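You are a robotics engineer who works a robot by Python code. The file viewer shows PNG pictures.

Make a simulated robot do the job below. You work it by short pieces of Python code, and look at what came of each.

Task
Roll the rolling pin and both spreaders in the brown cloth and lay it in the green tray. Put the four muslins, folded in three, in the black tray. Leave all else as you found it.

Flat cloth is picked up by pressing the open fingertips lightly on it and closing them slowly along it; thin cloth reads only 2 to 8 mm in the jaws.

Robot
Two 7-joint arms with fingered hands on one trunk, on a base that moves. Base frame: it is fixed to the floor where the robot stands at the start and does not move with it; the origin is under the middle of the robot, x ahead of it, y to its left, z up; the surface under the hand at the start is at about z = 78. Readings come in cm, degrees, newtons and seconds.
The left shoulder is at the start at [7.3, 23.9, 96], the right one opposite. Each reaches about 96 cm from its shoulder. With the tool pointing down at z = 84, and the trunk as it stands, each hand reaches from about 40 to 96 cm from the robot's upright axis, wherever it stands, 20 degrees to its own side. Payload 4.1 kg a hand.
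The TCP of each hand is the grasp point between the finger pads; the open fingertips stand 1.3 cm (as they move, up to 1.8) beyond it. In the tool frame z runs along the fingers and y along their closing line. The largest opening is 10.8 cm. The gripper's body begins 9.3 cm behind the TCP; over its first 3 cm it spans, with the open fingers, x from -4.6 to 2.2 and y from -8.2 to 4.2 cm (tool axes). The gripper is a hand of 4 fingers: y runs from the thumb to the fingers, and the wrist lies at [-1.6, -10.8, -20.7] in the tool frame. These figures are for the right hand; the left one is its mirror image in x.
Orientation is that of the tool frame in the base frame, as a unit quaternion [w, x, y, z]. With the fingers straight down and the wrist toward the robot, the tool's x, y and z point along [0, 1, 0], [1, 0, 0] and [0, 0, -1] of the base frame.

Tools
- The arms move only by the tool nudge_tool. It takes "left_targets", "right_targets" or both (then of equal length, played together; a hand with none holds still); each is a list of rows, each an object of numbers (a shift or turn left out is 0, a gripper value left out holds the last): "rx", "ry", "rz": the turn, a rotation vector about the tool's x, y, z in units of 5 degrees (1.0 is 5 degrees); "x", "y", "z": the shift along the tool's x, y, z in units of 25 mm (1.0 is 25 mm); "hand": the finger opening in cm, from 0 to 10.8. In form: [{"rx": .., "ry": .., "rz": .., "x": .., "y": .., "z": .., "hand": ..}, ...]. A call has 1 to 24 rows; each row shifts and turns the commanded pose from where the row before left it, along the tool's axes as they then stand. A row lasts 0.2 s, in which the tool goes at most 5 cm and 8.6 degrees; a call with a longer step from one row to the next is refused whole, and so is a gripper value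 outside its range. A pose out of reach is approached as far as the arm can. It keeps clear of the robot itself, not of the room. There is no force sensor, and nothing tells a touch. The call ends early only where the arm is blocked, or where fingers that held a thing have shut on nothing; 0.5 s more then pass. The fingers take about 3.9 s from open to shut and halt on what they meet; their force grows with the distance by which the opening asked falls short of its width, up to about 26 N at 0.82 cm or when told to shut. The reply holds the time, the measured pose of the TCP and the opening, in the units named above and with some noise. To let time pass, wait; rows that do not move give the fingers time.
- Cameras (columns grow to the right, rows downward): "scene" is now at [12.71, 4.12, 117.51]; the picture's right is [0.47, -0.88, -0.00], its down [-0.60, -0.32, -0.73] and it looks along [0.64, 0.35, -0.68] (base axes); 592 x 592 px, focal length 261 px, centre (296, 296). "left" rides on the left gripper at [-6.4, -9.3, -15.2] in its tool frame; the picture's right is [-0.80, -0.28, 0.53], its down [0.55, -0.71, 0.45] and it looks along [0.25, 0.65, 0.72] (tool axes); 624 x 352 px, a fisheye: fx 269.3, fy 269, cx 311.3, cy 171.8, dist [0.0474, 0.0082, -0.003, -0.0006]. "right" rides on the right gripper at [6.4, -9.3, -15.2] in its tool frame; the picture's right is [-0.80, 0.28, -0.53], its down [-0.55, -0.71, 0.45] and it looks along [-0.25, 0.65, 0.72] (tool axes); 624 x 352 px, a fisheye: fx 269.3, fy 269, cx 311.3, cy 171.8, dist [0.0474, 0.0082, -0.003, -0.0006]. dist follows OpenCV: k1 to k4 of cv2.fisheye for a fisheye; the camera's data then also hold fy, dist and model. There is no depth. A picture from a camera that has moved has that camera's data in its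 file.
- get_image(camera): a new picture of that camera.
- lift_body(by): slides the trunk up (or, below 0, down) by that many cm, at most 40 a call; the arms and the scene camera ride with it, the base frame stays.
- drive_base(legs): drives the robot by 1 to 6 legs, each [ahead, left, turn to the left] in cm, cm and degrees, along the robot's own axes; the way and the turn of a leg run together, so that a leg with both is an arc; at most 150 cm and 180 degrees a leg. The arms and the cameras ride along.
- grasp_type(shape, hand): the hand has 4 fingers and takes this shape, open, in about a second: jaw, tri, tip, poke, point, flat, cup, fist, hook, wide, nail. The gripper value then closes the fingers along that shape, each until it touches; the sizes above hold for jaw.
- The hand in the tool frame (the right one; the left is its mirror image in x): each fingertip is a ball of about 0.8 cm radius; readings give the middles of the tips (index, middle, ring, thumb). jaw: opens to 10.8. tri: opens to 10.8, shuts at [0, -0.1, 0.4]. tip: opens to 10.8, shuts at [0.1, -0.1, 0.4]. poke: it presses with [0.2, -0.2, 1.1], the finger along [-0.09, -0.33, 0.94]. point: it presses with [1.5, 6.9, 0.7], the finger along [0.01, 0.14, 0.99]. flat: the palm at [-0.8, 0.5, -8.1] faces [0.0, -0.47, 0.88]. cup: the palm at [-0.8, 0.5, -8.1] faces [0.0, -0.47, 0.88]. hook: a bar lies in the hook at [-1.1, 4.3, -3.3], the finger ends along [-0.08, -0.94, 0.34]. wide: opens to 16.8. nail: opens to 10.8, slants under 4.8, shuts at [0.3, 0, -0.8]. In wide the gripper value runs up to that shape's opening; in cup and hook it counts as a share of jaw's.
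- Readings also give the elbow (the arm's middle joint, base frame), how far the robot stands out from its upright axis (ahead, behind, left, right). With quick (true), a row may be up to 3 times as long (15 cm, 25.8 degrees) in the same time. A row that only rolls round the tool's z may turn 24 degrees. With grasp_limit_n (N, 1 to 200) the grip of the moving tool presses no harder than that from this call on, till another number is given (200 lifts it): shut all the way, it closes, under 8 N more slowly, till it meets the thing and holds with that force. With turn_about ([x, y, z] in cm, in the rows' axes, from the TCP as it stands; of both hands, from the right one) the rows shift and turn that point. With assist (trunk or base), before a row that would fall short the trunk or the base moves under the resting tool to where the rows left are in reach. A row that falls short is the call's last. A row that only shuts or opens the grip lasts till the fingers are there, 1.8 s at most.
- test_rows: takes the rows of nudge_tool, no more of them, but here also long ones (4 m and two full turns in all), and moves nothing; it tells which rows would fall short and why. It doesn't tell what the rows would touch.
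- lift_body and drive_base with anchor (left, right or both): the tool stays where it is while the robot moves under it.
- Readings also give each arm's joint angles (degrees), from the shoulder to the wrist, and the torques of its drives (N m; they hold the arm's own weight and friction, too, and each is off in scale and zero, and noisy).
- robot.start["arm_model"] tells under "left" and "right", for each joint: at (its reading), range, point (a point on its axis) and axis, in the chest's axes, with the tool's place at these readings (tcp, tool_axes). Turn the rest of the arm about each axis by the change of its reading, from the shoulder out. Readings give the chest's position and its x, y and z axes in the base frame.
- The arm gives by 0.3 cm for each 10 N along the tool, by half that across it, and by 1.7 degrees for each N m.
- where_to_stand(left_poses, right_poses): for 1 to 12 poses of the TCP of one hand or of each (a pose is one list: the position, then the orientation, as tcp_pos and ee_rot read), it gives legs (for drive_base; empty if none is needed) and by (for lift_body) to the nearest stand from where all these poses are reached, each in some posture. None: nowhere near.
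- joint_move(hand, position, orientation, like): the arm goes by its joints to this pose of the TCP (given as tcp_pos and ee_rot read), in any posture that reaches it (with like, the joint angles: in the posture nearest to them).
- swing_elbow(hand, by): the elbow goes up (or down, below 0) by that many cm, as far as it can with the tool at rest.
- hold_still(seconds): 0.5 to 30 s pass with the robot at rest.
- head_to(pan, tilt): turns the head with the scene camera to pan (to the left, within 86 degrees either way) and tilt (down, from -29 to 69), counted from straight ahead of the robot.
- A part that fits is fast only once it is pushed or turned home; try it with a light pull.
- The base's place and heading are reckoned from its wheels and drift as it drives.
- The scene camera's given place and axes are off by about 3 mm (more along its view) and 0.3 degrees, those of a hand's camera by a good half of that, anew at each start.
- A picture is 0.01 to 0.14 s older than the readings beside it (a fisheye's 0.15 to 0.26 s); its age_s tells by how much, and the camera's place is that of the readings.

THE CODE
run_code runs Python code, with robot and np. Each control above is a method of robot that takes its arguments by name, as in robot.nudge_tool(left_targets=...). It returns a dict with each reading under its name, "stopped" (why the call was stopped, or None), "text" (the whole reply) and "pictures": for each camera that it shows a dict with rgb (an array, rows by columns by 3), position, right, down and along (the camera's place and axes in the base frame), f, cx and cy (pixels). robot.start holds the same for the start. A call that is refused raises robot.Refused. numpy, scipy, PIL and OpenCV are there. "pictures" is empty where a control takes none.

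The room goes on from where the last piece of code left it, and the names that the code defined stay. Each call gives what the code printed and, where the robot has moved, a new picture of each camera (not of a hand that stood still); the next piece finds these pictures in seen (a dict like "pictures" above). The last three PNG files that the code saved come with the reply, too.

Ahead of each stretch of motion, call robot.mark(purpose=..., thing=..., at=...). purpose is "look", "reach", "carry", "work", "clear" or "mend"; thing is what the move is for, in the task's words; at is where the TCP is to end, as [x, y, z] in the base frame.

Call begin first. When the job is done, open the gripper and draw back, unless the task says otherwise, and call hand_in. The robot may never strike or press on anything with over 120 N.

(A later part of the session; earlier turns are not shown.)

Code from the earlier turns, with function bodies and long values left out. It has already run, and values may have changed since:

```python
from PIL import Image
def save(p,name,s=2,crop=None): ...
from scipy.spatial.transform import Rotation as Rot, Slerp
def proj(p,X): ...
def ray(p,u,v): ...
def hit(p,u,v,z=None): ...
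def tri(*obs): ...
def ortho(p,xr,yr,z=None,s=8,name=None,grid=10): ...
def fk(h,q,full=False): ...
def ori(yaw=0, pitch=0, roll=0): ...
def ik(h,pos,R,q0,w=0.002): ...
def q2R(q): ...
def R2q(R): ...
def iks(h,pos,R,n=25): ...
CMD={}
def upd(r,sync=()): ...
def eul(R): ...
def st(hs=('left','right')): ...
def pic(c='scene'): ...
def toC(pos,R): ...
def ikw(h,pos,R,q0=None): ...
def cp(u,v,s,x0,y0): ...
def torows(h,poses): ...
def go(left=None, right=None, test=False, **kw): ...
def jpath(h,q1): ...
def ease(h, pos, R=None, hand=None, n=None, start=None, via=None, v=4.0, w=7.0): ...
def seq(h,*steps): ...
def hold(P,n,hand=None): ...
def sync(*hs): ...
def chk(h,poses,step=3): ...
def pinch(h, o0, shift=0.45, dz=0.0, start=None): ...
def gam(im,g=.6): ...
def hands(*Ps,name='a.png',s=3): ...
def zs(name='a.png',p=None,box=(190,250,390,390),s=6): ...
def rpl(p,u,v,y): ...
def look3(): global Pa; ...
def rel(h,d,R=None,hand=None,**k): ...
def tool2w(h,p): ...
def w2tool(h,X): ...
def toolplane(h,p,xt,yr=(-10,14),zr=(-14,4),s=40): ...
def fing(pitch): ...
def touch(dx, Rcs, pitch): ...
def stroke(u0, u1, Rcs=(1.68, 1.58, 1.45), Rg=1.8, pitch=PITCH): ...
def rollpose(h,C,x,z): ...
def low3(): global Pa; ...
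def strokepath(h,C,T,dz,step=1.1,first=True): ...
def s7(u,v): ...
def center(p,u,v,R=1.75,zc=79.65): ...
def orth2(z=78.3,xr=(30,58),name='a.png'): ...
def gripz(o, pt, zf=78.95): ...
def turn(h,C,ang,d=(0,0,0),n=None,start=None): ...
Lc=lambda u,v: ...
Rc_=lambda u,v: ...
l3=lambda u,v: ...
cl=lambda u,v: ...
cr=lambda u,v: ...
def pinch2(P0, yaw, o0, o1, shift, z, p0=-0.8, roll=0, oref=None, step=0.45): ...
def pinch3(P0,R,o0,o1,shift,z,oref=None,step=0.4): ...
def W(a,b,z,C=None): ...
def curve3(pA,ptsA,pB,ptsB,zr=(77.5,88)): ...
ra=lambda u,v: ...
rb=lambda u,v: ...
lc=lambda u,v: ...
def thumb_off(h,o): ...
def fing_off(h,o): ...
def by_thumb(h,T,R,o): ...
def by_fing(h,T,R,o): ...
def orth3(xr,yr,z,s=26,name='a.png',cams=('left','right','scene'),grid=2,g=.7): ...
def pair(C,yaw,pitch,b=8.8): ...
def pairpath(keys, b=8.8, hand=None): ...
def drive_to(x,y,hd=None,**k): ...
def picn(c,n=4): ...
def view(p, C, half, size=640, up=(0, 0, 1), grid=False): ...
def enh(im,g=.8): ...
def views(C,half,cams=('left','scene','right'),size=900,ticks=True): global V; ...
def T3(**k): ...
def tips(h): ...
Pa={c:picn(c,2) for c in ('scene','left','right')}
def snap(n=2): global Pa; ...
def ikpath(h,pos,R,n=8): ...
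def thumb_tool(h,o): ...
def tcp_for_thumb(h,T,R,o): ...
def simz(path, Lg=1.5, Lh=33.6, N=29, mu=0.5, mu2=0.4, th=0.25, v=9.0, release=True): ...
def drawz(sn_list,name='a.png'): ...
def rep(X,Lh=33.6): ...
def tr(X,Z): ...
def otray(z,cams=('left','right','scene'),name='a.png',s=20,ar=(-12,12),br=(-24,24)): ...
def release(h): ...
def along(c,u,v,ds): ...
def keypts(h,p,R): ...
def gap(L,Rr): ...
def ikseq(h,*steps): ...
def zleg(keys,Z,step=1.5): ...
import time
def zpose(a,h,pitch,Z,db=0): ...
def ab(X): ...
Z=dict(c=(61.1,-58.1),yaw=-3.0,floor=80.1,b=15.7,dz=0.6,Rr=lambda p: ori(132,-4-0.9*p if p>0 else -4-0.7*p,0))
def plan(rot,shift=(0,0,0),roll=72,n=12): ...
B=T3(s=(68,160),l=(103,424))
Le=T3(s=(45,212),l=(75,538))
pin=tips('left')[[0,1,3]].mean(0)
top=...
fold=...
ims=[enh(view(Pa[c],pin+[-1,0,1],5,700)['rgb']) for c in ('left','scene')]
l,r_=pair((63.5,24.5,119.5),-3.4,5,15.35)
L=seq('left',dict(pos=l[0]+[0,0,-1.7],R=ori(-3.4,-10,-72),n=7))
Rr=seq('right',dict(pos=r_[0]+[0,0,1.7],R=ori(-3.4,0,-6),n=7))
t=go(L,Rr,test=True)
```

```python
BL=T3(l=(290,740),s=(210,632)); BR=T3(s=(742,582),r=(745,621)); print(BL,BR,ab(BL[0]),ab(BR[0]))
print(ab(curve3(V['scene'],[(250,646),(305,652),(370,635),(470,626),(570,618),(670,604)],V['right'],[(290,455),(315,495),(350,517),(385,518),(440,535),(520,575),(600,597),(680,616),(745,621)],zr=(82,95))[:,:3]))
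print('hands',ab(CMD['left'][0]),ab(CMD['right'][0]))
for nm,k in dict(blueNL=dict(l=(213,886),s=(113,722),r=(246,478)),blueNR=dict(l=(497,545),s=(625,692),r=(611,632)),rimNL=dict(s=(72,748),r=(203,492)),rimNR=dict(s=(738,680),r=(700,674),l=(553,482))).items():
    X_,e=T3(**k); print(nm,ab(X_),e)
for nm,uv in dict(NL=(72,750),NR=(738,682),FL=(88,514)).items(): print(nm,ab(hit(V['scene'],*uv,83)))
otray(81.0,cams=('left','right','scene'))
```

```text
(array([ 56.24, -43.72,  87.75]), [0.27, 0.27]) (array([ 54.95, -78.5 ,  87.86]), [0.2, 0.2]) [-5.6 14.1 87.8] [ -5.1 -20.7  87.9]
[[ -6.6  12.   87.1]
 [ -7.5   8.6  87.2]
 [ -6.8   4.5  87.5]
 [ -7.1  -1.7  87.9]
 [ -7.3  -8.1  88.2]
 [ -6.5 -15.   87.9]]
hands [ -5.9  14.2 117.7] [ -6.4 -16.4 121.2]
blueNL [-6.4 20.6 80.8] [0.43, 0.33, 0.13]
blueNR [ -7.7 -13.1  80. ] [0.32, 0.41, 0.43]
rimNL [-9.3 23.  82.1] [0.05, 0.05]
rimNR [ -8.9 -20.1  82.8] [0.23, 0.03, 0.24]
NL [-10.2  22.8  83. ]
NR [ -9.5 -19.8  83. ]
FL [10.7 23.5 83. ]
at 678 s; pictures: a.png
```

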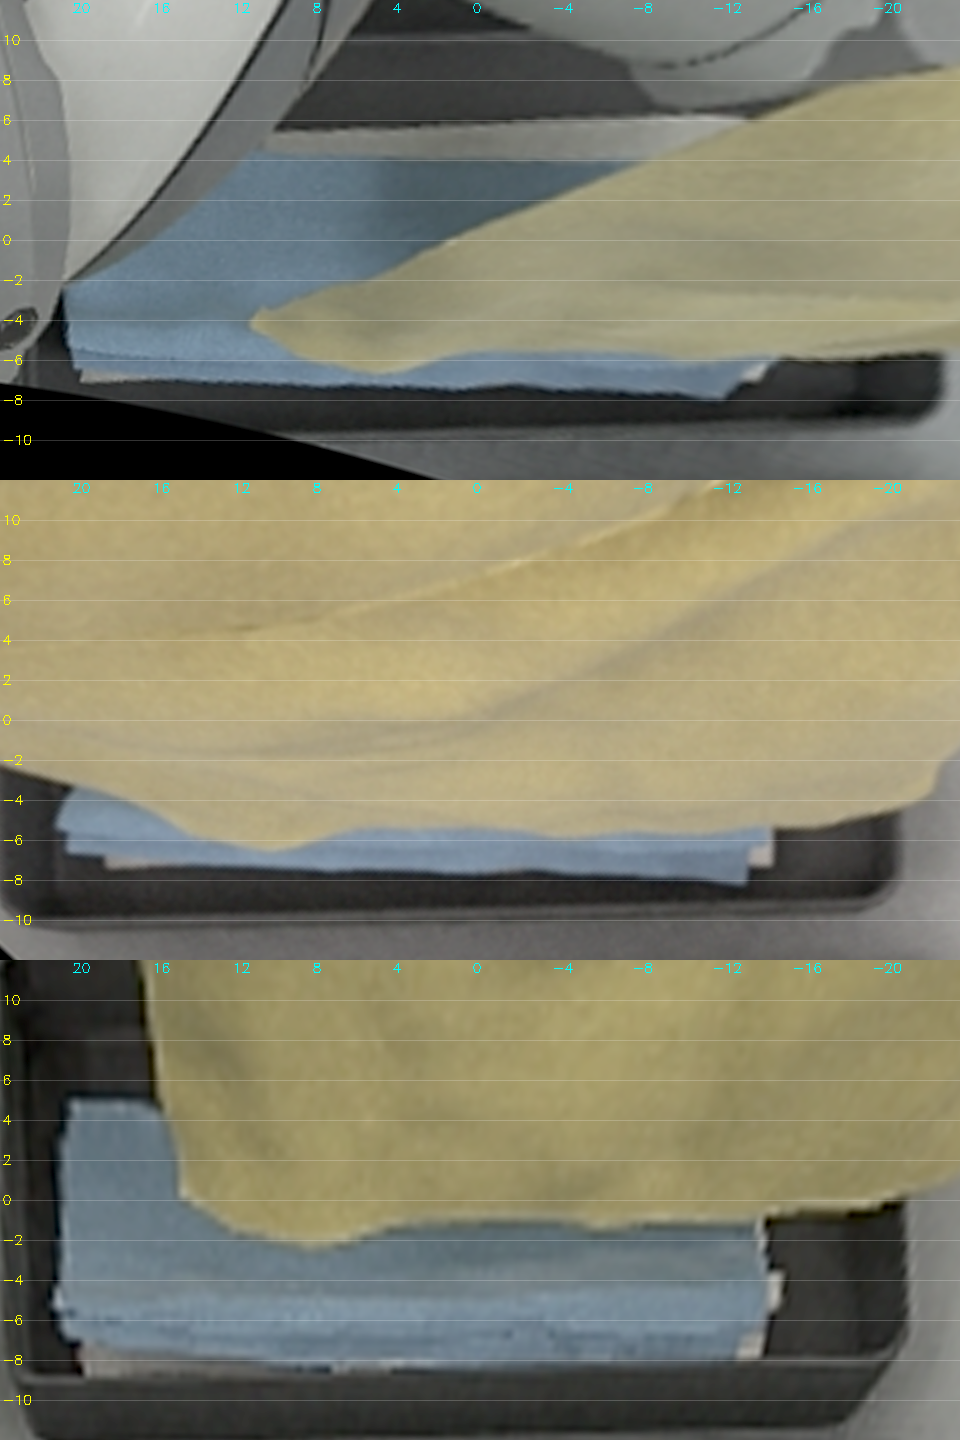

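```python
def W2(a,b,z):
    yw=np.radians(Z['yaw']); return np.array([Z['c'][0]+a*np.cos(yw)-b*np.sin(yw),Z['c'][1]+a*np.sin(yw)+b*np.cos(yw),z])
FL=81.1; Lh=31.75; bb=15.42; dz=-3.1
RLy=ori(-3,-10,-72); RRy=ori(-3,0,-6)
def ky(a,h,db): return (W2(a,db+bb,FL+h+dz/2),RLy),(W2(a,db-bb,FL+h-dz/2),RRy)
def legs(keys,step=1.5):
    L=[];Rr=[]
    for k0,k1 in zip(keys[:-1],keys[1:]):
        n=max(1,int(round(max(np.linalg.norm(k1[j][0]-k0[j][0]) for j in (0,1))/step)))
        for j,O in ((0,L),(1,Rr)):
            sl=Slerp([0,1],Rot.from_matrix([k0[j][1],k1[j][1]]))
            O+=[(k0[j][0]+(k1[j][0]-k0[j][0])*i/n,sl(i/n).as_matrix(),None) for i in range(1,n+1)]
    return L,Rr
Y0=ky(-5.6,Lh+0.7,4.5); Y1=ky(-2.2,Lh-1.4,4.4); Y2=ky(6.2,Lh-10.4,3.9)
L=seq('left',dict(pos=Y0[0][0],R=RLy,n=8,via=[Y0[0][0]+[0,0,3]])); Rr=seq('right',dict(pos=Y0[1][0],R=RRy,n=8,via=[Y0[1][0]+[0,0,3]]))
L2,R2_=legs([Y0,Y1,Y2]); L+=L2; Rr+=R2_
chk('left',L,6); chk('right',Rr,6)
t=go(L,Rr,test=True)
if 'every row is in reach' in t['text']:
    robot.mark(purpose='work',thing='yellow muslin',at=W2(6.2,3.9,FL+Lh-10.4).tolist())
    r=go(L,Rr); st(); snap(2); views((61,-56,83),22)
```

```text
left [ 56. -43. 117.] [65.0, 69.0, -63.0, 123.0, 70.0, -14.0, 99.0] 0.0 [ 31.   7. 123.]
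left [ 57. -38. 113.] [60.0, 74.0, -64.0, 122.0, 88.0, -9.0, 79.0] 0.0 [ 28.   9. 122.]
left [ 62. -38. 108.] [53.0, 63.0, -53.0, 108.0, 104.0, -19.0, 56.0] 0.0 [ 30.   6. 116.]
left [ 68. -39. 101.] [49.0, 49.0, -45.0, 88.0, 112.0, -30.0, 35.0] 0.0 [ 33.   0. 109.]
right [ 54. -74. 121.] [73.0, 66.0, -42.0, 123.0, 68.0, -101.0, 63.0] 0.0 [ 26. -98. 126.]
right [ 55. -69. 116.] [71.0, 59.0, -47.0, 125.0, 61.0, -101.0, 68.0] 0.0 [ 29. -95. 123.]
right [ 60. -69. 111.] [68.0, 56.0, -52.0, 115.0, 53.0, -93.0, 64.0] 0.0 [ 30. -94. 121.]
right [ 67. -70. 104.] [66.0, 50.0, -57.0, 102.0, 47.0, -83.0, 59.0] 0.0 [ 32. -92. 117.]
every row is in reach
left fingertips at the last pose, as now bent (base frame): [[68.5, -40.1, 101.9], [68.4, -39.5, 99.8], [68.3, -38.4, 98.3], [67.8, -39.5, 101.0]]
right fingertips at the last pose, as now bent (base frame): [[67.7, -69.2, 103.4], [67.3, -71.0, 103.7], [66.8, -72.6, 104.3], [66.3, -69.7, 103.8]]
t 683.5 base [-5.93, -43.87, -3.8] chest [-5.28, -44.12, 122.43]
left [68.27, -39.18, 100.94] [ -2.5 -10.2 -72.1] open 0.0 err [-0.03 -0.05  0.04] q [51.0, 51.0, -48.0, 90.0, 114.0, -27.0, 35.0] elb [33.0, 1.2, 110.4]
right [66.71, -69.96, 103.98] [-3.1 -0.  -5.8] open 0.08 err [ 0.02 -0.03 -0.02] q [65.0, 50.0, -55.0, 102.0, 46.0, -84.0, 58.0] elb [31.1, -91.7, 117.1]
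at 684 s; pictures: scene, right, left, a.png, b.png, c.png
```

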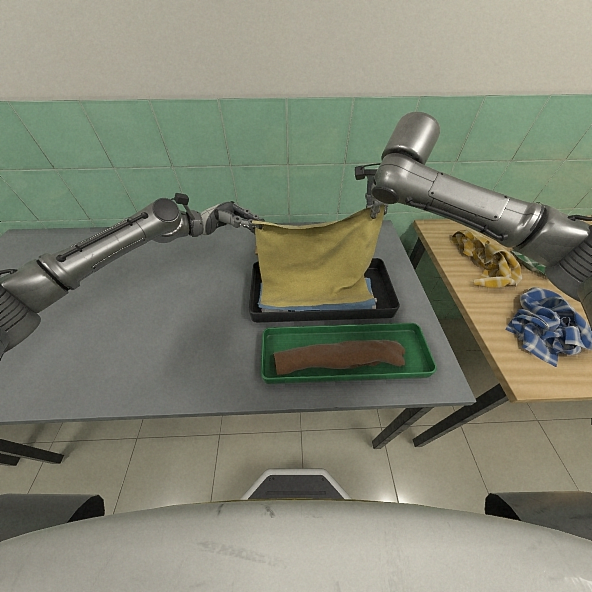

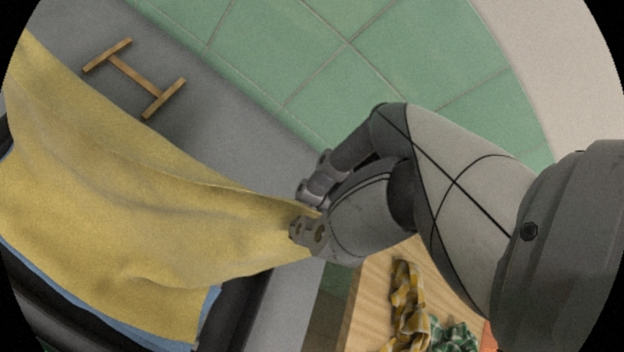

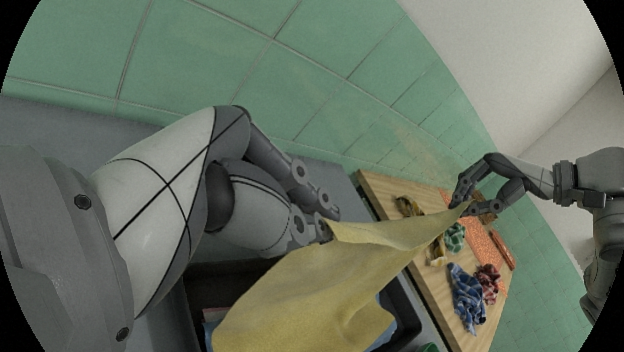

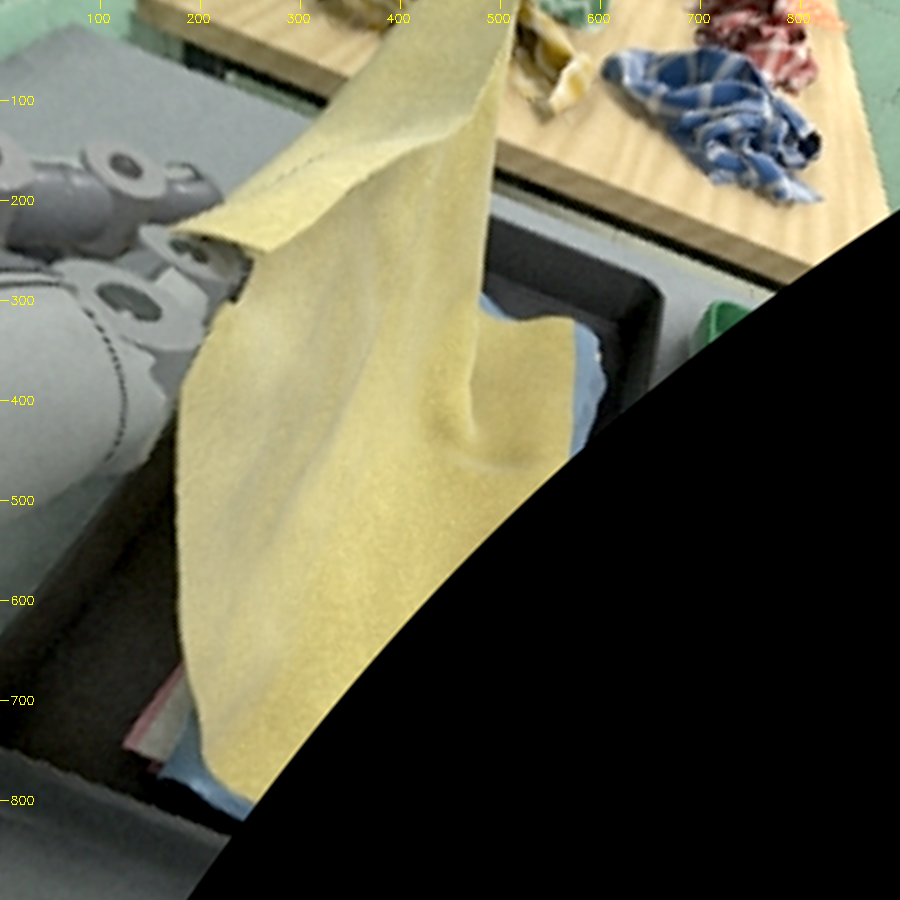

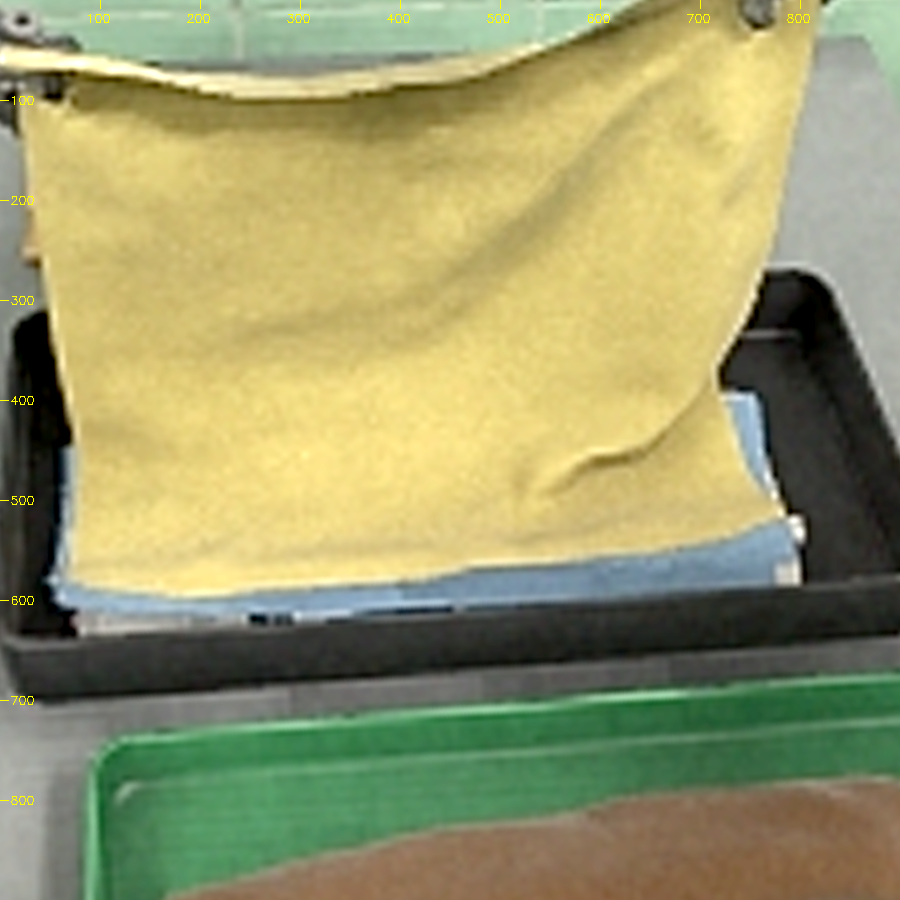

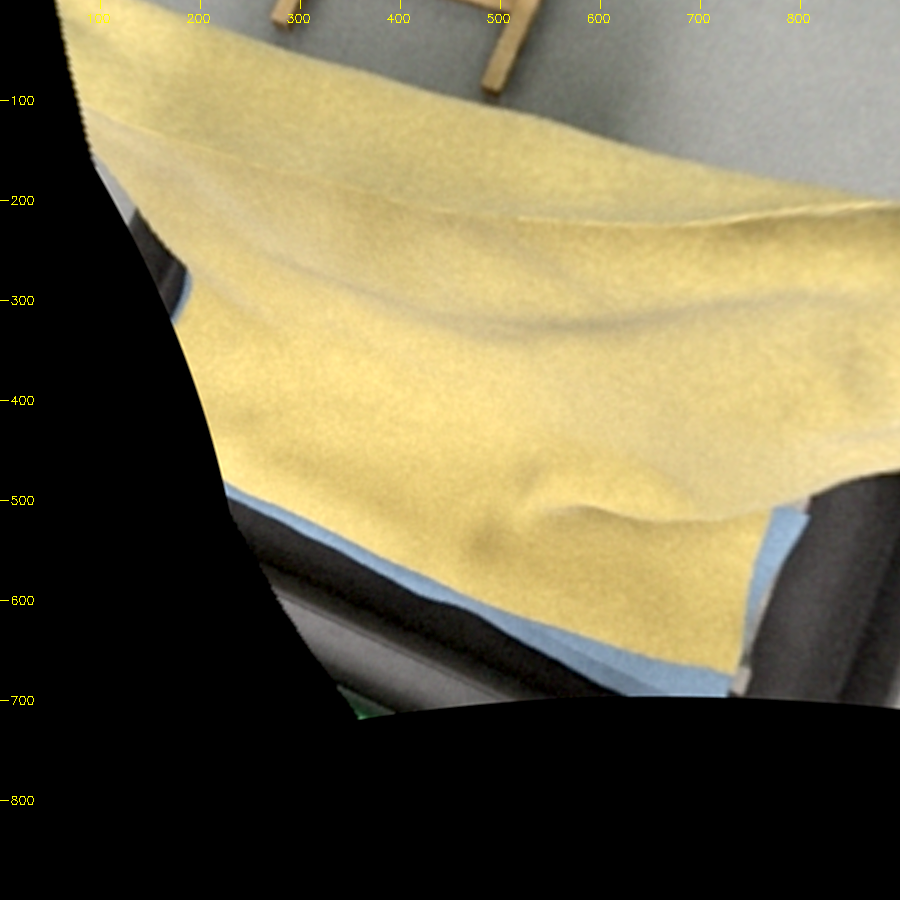

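```python
print('BR',ab(T3(s=(785,517),r=(738,672),l=(573,319))[0]))
print('right',ab(curve3(V['scene'],[(762,495),(742,460),(728,420),(716,372),(735,345),(755,305),(772,250),(787,170),(803,90)],V['right'],[(738,672),(748,620),(755,560),(772,508),(810,496),(850,480),(900,470),(1100,400),(1400,300)],zr=(79,104))[:,:3]))
print('right L',ab(curve3(V['scene'],[(762,495),(742,460),(728,420),(716,372),(735,345),(755,305),(772,250),(787,170),(803,90)],V['left'],[(573,319),(545,317),(510,321),(482,312),(480,280),(487,220),(497,140),(510,50)],zr=(79,104))[:,:3]))
print('left',ab(curve3(V['left'],[(250,800),(220,780),(203,760),(195,700),(180,620),(175,500),(180,400)],V['scene'],[(75,578),(72,530),(78,470),(70,410),(55,340),(40,240),(25,130)],zr=(79,104))[:,:3]))
print('hem',ab(curve3(V['right'],[(225,482),(300,520),(400,570),(500,612),(600,645),(680,665)],V['scene'],[(75,578),(130,590),(200,595),(300,588),(400,580),(500,565),(600,555),(700,540),(785,517)],zr=(79,86))[:,:3]))
print('bulge',ab(T3(s=(600,455),r=(590,507))[0]),ab(T3(s=(660,440),r=(690,520))[0]))
```

```text
BR [ -4.2 -14.3  81.9]
right [[ -0.7 -14.2  79. ]
 [  1.7 -13.7  79. ]
 [  4.  -13.3  79.7]
 [  3.3 -11.8  84.1]
 [  3.2 -12.4  86. ]
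 [  4.3 -13.4  87.7]
 [  4.6 -13.7  91. ]
 [  4.7 -13.5  95.8]
 [  5.1 -13.5 100. ]]
right L [[ -4.1 -12.7  83. ]
 [ -0.  -13.   81. ]
 [  1.7 -12.4  82.2]
 [  2.3 -11.4  85.1]
 [  2.7 -12.2  86.5]
 [  3.4 -13.   88.5]
 [  4.  -13.4  91.5]
 [  4.8 -13.5  95.7]
 [  7.  -14.2  98.5]]
left [[ 1.4 20.3 80.7]
 [ 2.6 20.5 81.5]
 [ 3.3 20.5 82.6]
 [ 3.9 20.7 86.7]
 [ 4.7 20.7 90.8]
 [ 5.1 20.7 95.7]
 [ 5.3 20.6 98.8]]
hem [[ -6.5  12.8  80.7]
 [ -6.6   8.   81. ]
 [ -6.6   2.   81.6]
 [ -6.4  -3.3  81.8]
 [ -5.8  -8.3  81.7]
 [ -5.  -12.   81.8]]
bulge [ 0.1 -5.4 81.8] [ 1.7 -9.5 80.9]
at 684 s; pictures: none, as the robot has not moved
```

```python
def RY(t): return Rot.from_rotvec(np.radians(t)*np.array([np.sin(np.radians(3)),np.cos(np.radians(3)),0])).as_matrix()
box=np.array([[x,y,z] for x in (-2.2,4.6) for y in (-8.2,4.2) for z in (-9.3,-14)]+[[3.6,y,z] for y,z in ((0.8,0.6),(1.6,0),(3.2,-2.5),(4.6,-6))]+[[1.8,1.6,0.6],[4.0,3.2,-2.5],[4.6,5,-6],[6,-10.8,-20.7],[6,-5,-20.7],[-6.4,-9.3,-15.2]])
for roll,th in ((-72,40),(-60,40),(-52,40),(-60,55)):
    Rf=RY(th)@ori(-3,-8,roll); Xb=ab(W2(-1.4,18.9,85.8)+box@Rf.T)
    print(roll,th,'min z',Xb[:,2].min(),'over rim',Xb[Xb[:,1]>21.3][:,2].min(), Xb[np.argsort(Xb[:,2])[:4]].tolist())
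RLf=RY(42)@ori(-3,-8,-58); RRf=ori(-3,-28,-6)
Y2b=ky(5.0,Lh-11.7,3.8); Y3=ky(-8.0,Lh-22.3,3.5)
Y3=((Y3[0][0],RY(5)@ori(-3,-10,-70)),(Y3[1][0],ori(-3,-3,-6)))
Y4=((W2(-1.2,3.4+bb,86.3),RLf),(W2(2.6,3.4-bb+0.2,84.3),RRf))
L,Rr=legs([Y2,Y2b,Y3,Y4],step=1.3); print(len(L),np.round([np.linalg.norm(a[0]-b[0]) for a,b in zip(L,Rr)],1))
chk('left',L,4); chk('right',Rr,4); go(L,Rr,test=True);
```

```text
-72 40 min z 80.0 over rim 80.0 [[1.3, 25.3, 80.0], [1.7, 28.5, 81.0], [1.6, 25.1, 81.0], [-0.7, 22.1, 81.1]]
-60 40 min z 81.0 over rim 81.0 [[2.2, 25.7, 81.0], [-0.3, 22.7, 81.7], [-0.1, 22.5, 81.9], [2.4, 25.3, 82.0]]
-52 40 min z 81.8 over rim 81.8 [[2.8, 25.9, 81.8], [0.1, 23.0, 82.1], [0.3, 22.7, 82.3], [-2.1, 20.9, 82.5]]
-60 55 min z 80.3 over rim 80.3 [[0.8, 25.7, 80.3], [1.3, 25.3, 81.1], [2.0, 28.7, 81.5], [-1.4, 22.7, 81.5]]
24 [31.  31.  31.  31.  31.  31.  31.  31.  31.  31.  31.  31.  31.  31.
 30.9 30.9 30.8 30.8 30.8 30.8 30.8 30.8 30.9 30.9]
left [ 64. -39.  97.] [46.0, 53.0, -51.0, 96.0, 112.0, -22.0, 36.0] 0.0 [ 31.   3. 109.]
left [ 60. -39.  94.] [44.0, 56.0, -57.0, 102.0, 109.0, -16.0, 40.0] 0.0 [ 29.   5. 109.]
left [ 56. -39.  91.] [44.0, 59.0, -65.0, 107.0, 106.0, -8.0, 43.0] 0.0 [ 28.   6. 110.]
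left [ 55. -39.  88.] [48.0, 59.0, -71.0, 106.0, 105.0, -11.0, 51.0] 0.0 [ 30.   5. 111.]
left [ 58. -39.  87.] [54.0, 54.0, -70.0, 95.0, 113.0, -28.0, 55.0] 0.0 [ 33.   2. 112.]
left [ 61. -39.  86.] [59.0, 47.0, -70.0, 80.0, 120.0, -46.0, 57.0] 0.0 [ 36.  -2. 112.]
right [ 62. -70. 100.] [60.0, 52.0, -56.0, 110.0, 43.0, -85.0, 63.0] 0.0 [ 29. -94. 115.]
right [ 58. -70.  97.] [55.0, 54.0, -58.0, 117.0, 40.0, -86.0, 67.0] 0.0 [ 27. -95. 113.]
right [ 54. -70.  94.] [50.0, 55.0, -59.0, 122.0, 36.0, -87.0, 70.0] 0.0 [ 25. -96. 111.]
right [ 55. -70.  91.] [50.0, 53.0, -60.0, 118.0, 40.0, -86.0, 68.0] 0.0 [ 26. -95. 110.]
right [ 59. -70.  87.] [54.0, 46.0, -60.0, 100.0, 50.0, -85.0, 60.0] 0.0 [ 29. -91. 110.]
right [ 63. -70.  84.] [60.0, 37.0, -61.0, 77.0, 59.0, -84.0, 48.0] 0.0 [ 33. -86. 110.]
every row is in reach
left fingertips at the last pose, as now bent (base frame): [[61.5, -40.4, 86.6], [60.2, -39.3, 85.3], [59.3, -37.9, 84.6], [60.5, -39.7, 86.6]]
right fingertips at the last pose, as now bent (base frame): [[63.7, -69.4, 83.3], [63.4, -71.2, 83.7], [63.2, -72.8, 84.4], [62.6, -69.8, 84.3]]
at 684 s; pictures: scene
```

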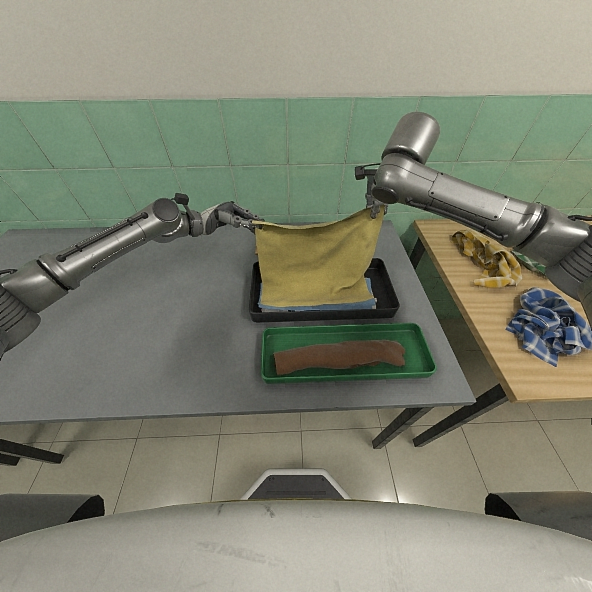

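```python
import inspect
print(box)
print(CMD)
print(Y2,Y2b,Y3,Y4)
snap(2)
for c in Pa: 
    from PIL import Image
    Image.fromarray(Pa[c]['rgb']).resize((Pa[c]['rgb'].shape[1]*2,Pa[c]['rgb'].shape[0]*2)).save(f'{c}_now.png')
```

```text
[[ -2.2  -8.2  -9.3]
 [ -2.2  -8.2 -14. ]
 [ -2.2   4.2  -9.3]
 [ -2.2   4.2 -14. ]
 [  4.6  -8.2  -9.3]
 [  4.6  -8.2 -14. ]
 [  4.6   4.2  -9.3]
 [  4.6   4.2 -14. ]
 [  3.6   0.8   0.6]
 [  3.6   1.6   0. ]
 [  3.6   3.2  -2.5]
 [  3.6   4.6  -6. ]
 [  1.8   1.6   0.6]
 [  4.    3.2  -2.5]
 [  4.6   5.   -6. ]
 [  6.  -10.8 -20.7]
 [  6.   -5.  -20.7]
 [ -6.4  -9.3 -15.2]]
{'left': (array([ 68.30263379, -39.13096032, 100.9       ]), array([[ 0.0161727 ,  0.97481487, -0.22242847],
       [ 0.3085935 , -0.21646376, -0.9262362 ],
       [-0.95105652, -0.05366024, -0.30432233]])), 'right': (array([ 66.6885929 , -69.92869517, 104.        ]), array([[ 0.05204925,  0.99862953, -0.0054706 ],
       [ 0.99315894, -0.05233596, -0.10438521],
       [-0.10452846,  0.        , -0.9945219 ]]))}
((array([ 68.30263379, -39.13096032, 100.9       ]), array([[ 0.0161727 ,  0.97481487, -0.22242847],
       [ 0.3085935 , -0.21646376, -0.9262362 ],
       [-0.95105652, -0.05366024, -0.30432233]])), (array([ 66.6885929 , -69.92869517, 104.        ]), array([[ 0.05204925,  0.99862953, -0.0054706 ],
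       [ 0.99315894, -0.05233596, -0.10438521],
       [-0.10452846,  0.        , -0.9945219 ]]))) ((array([ 67.09904475, -39.16802012,  99.6       ]), array([[ 0.0161727 ,  0.97481487, -0.22242847],
       [ 0.3085935 , -0.21646376, -0.9262362 ],
       [-0.95105652, -0.05366024, -0.30432233]])), (array([ 65.48500386, -69.96575498, 102.7       ]), array([[ 0.05204925,  0.99862953, -0.0054706 ],
       [ 0.99315894, -0.05233596, -0.10438521],
       [-0.10452846,  0.        , -0.9945219 ]]))) ((array([ 54.10116001, -38.78724155,  89.        ]), array([[-0.06388742,  0.9660066 , -0.2504988 ],
       [ 0.34583771, -0.21402611, -0.91355848],
       [-0.93611681, -0.14499682, -0.32040794]])), (array([ 52.48711912, -69.5849764 ,  92.1       ]), array([[ 0.05204925,  0.99697464, -0.05772733],
       [ 0.99315894, -0.05772733, -0.1015031 ],
       [-0.10452846, -0.05204925, -0.99315894]]))) ((array([ 60.88660725, -39.24298901,  86.3       ]), array([[-0.53894343,  0.67944598, -0.49788868],
       [ 0.55889133, -0.15379571, -0.8148542 ],
       [-0.63022255, -0.71742598, -0.29684928]])), (array([ 63.07782579, -70.03987459,  84.3       ]), array([[ 0.05204925,  0.87916925, -0.47365842],
       [ 0.99315894, -0.09521579, -0.06759643],
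       [-0.10452846, -0.46689975, -0.87811071]])))
at 684 s; pictures: scene_now.png, left_now.png, right_now.png
```

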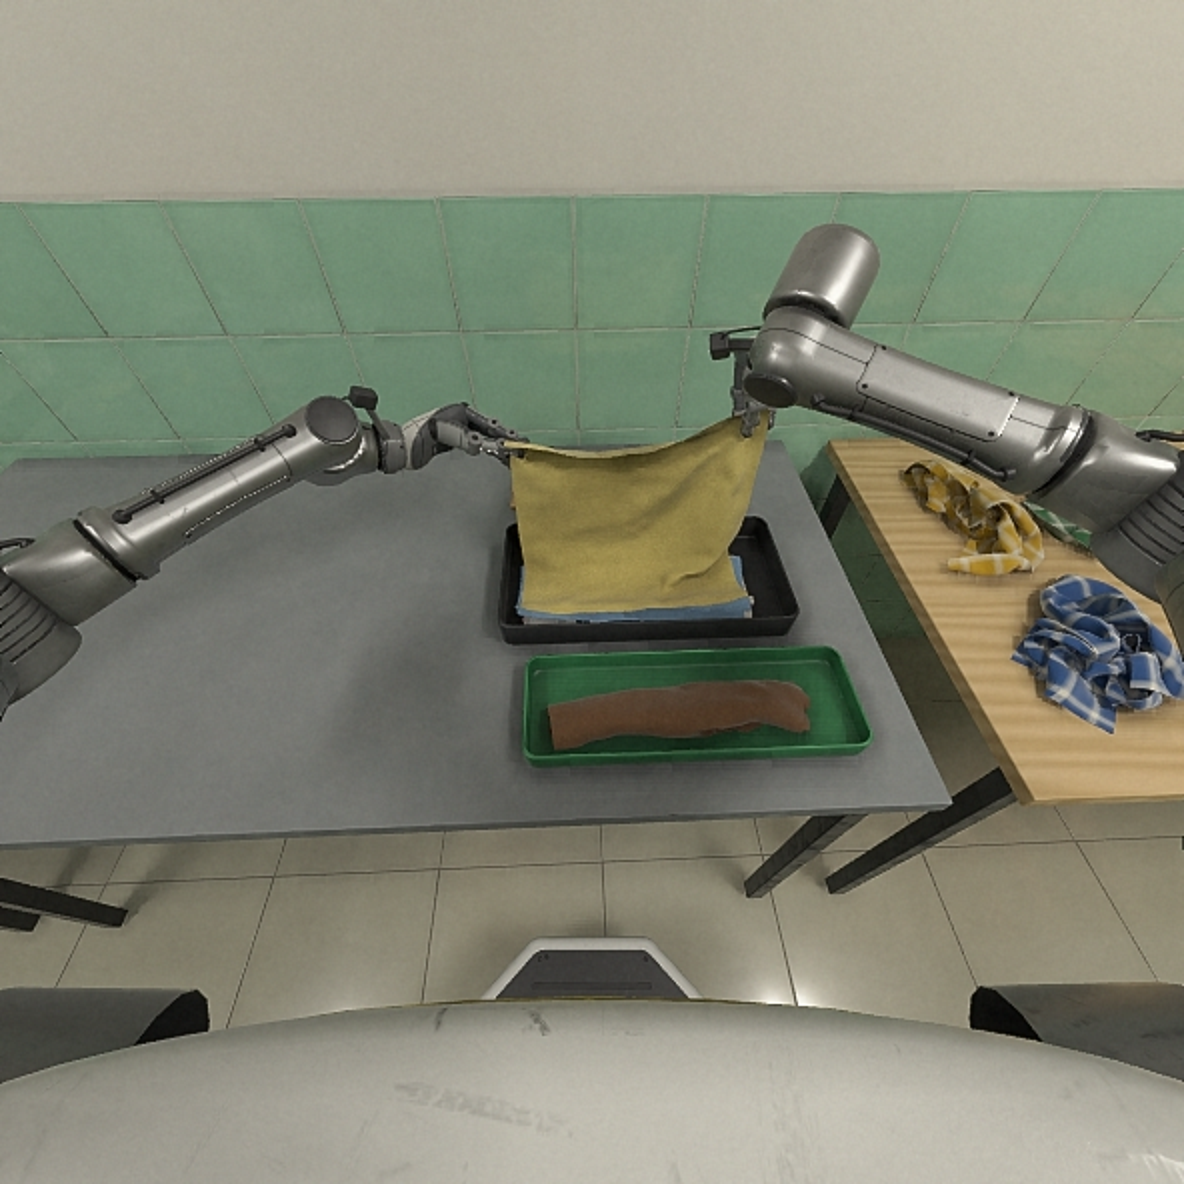

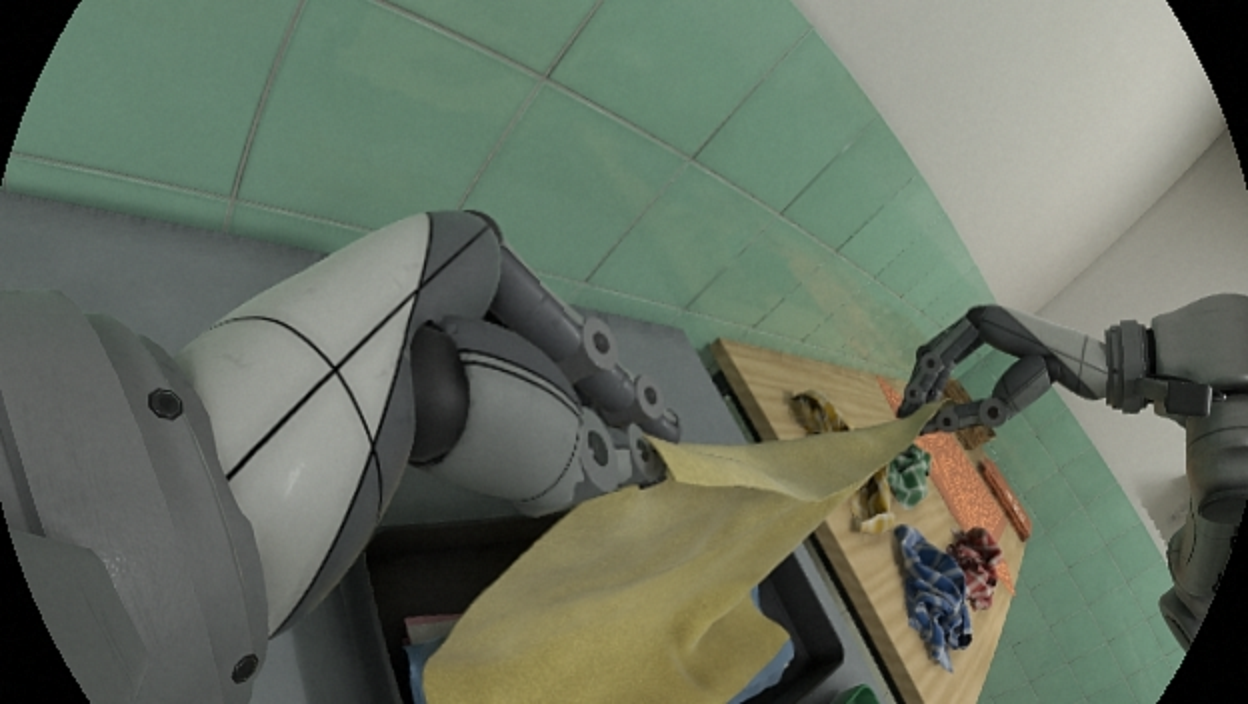

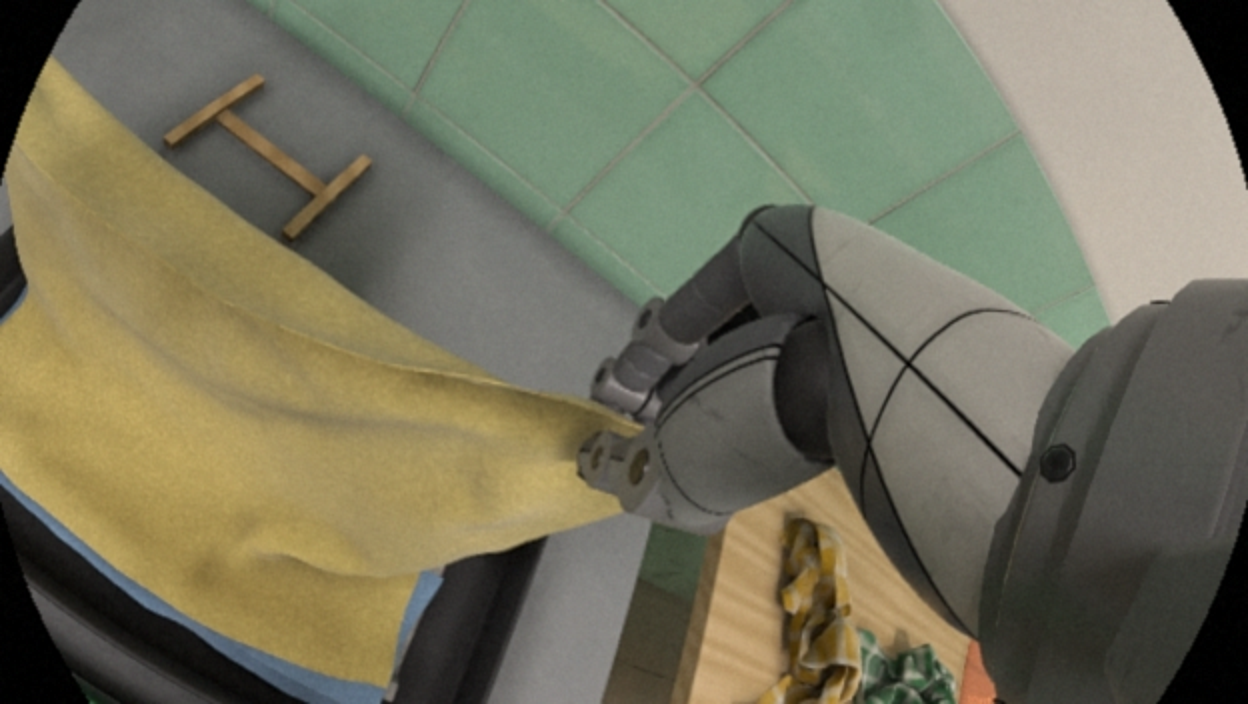

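```python
L,Rr=legs([Y2,Y2b,Y3],step=1.3)
lo=[]
for p,R,_ in L[-6:]:
    Q=ab(p+box@R.T); print(ab(p), Q[:,2].min())
robot.mark(purpose='work',thing='yellow muslin',at=[float(v) for v in Y3[0][0]])
r=go(L,Rr)
st()
snap(2); otray(81.5,cams=('scene','right'))
Image.fromarray(Pa['scene']['rgb'][190:400,200:440]).resize((1200,1050),Image.BICUBIC).save('b.png')
```

```text
[-3.  19.  93.1] 89.4
[-4.  19.  92.3] 88.6
[-5.  19.  91.4] 87.8
[-6.  19.  90.6] 87.0
[-7.  18.9 89.8] 86.1
[-8.  18.9 89. ] 85.3
t 687.8 base [-5.93, -43.87, -3.8] chest [-5.37, -44.12, 122.23]
left [53.99, -38.88, 88.98] [ 10.5 -24.2 -69.3] open 0.0 err [-0.11 -0.09 -0.02] q [50.0, 62.0, -77.0, 110.0, 105.0, 1.0, 46.0] elb [29.3, 6.3, 112.6]
right [52.46, -69.66, 92.09] [-2.9 -3.  -5.8] open 0.08 err [-0.03 -0.08 -0.01] q [48.0, 56.0, -60.0, 126.0, 34.0, -86.0, 73.0] elb [23.6, -96.9, 110.6]
at 688 s; pictures: scene, right, left, a.png, b.png
```

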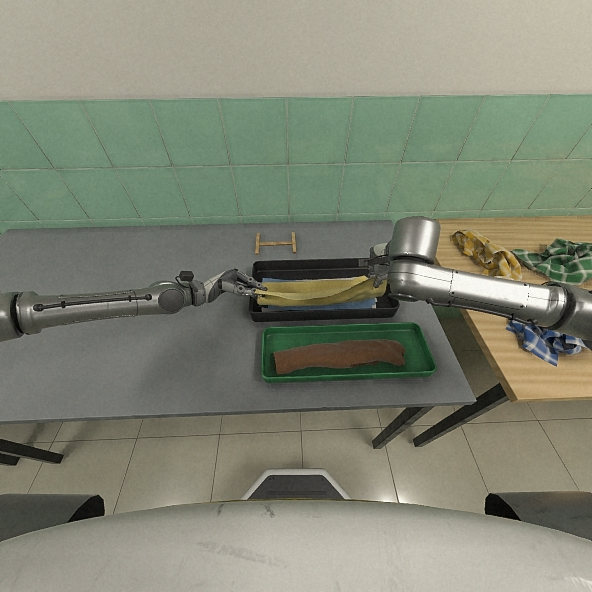

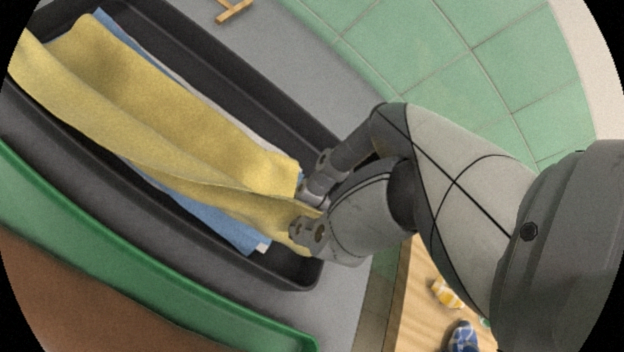

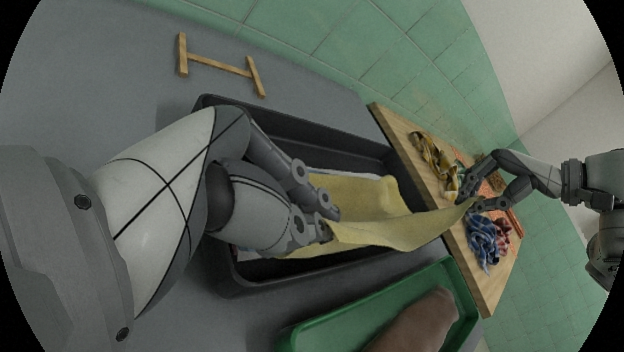

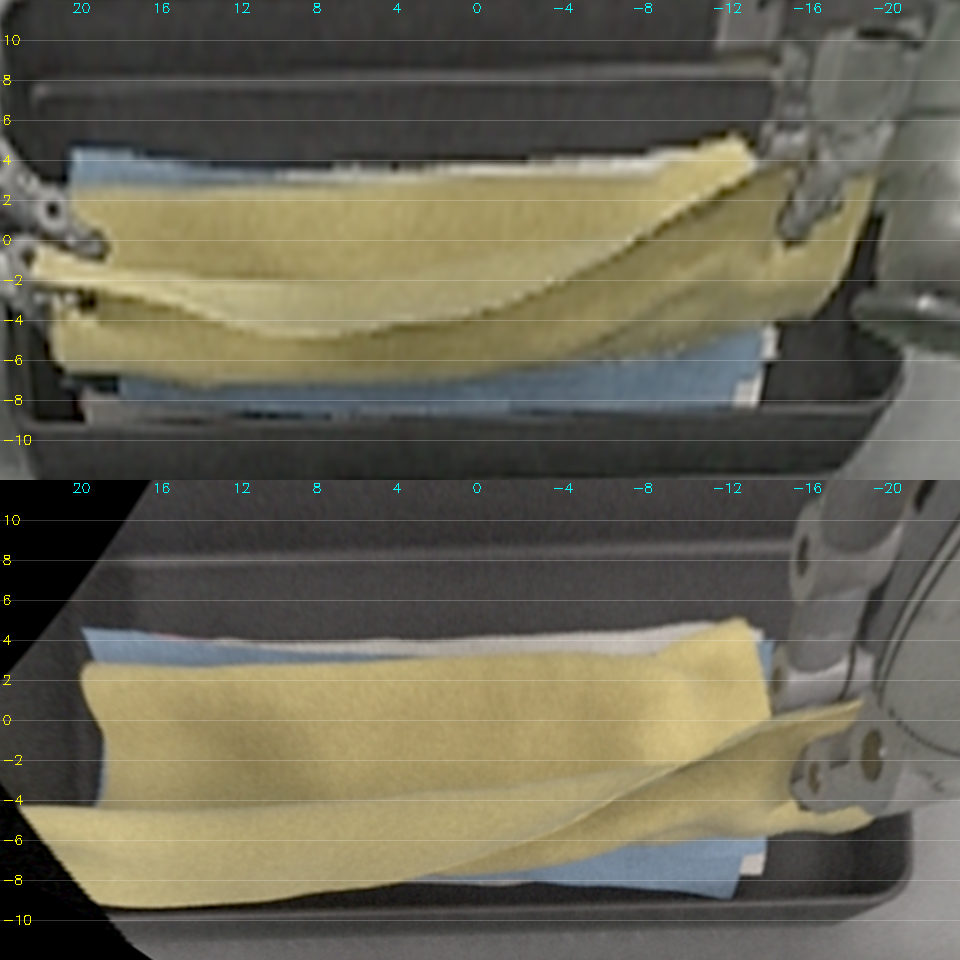

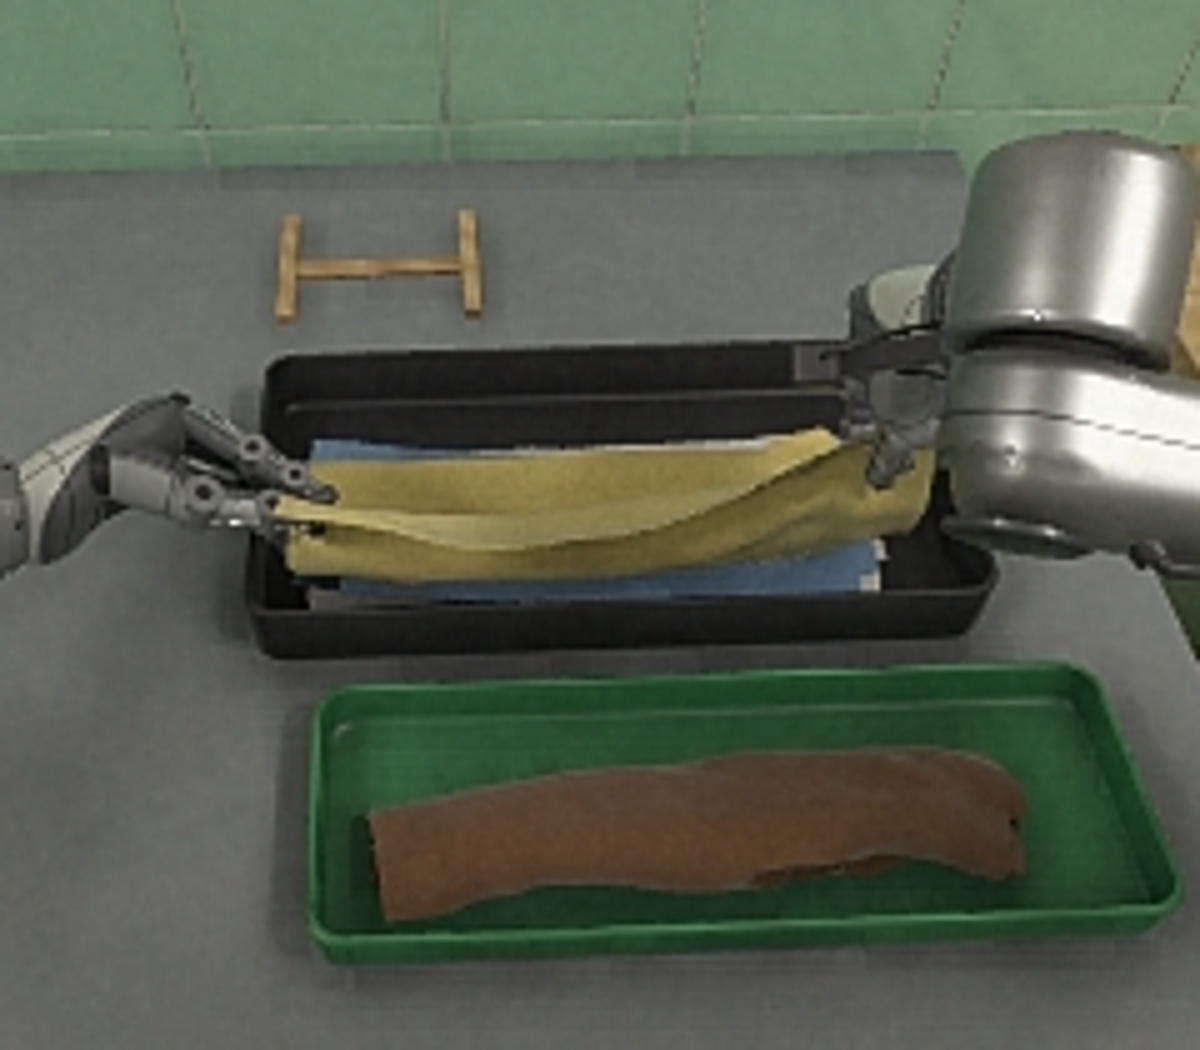

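```python
snap(3)
Image.fromarray(gam(Pa['left']['rgb'][130:310,200:520],.7)).resize((1280,720),Image.BICUBIC).save('a.png')
Image.fromarray(gam(Pa['right']['rgb'][0:300,0:400],.7)).resize((1200,900),Image.BICUBIC).save('c.png')
print({c:np.round(ab(np.array(Pa[c]['position'])),1) for c in Pa})
```

```text
{'scene': array([-54.3,  10.3, 142.8]), 'left': array([-13.6,  32.2, 101.4]), 'right': array([-16.5,  -4. , 106.9])}
at 688 s; pictures: a.png, c.png
```

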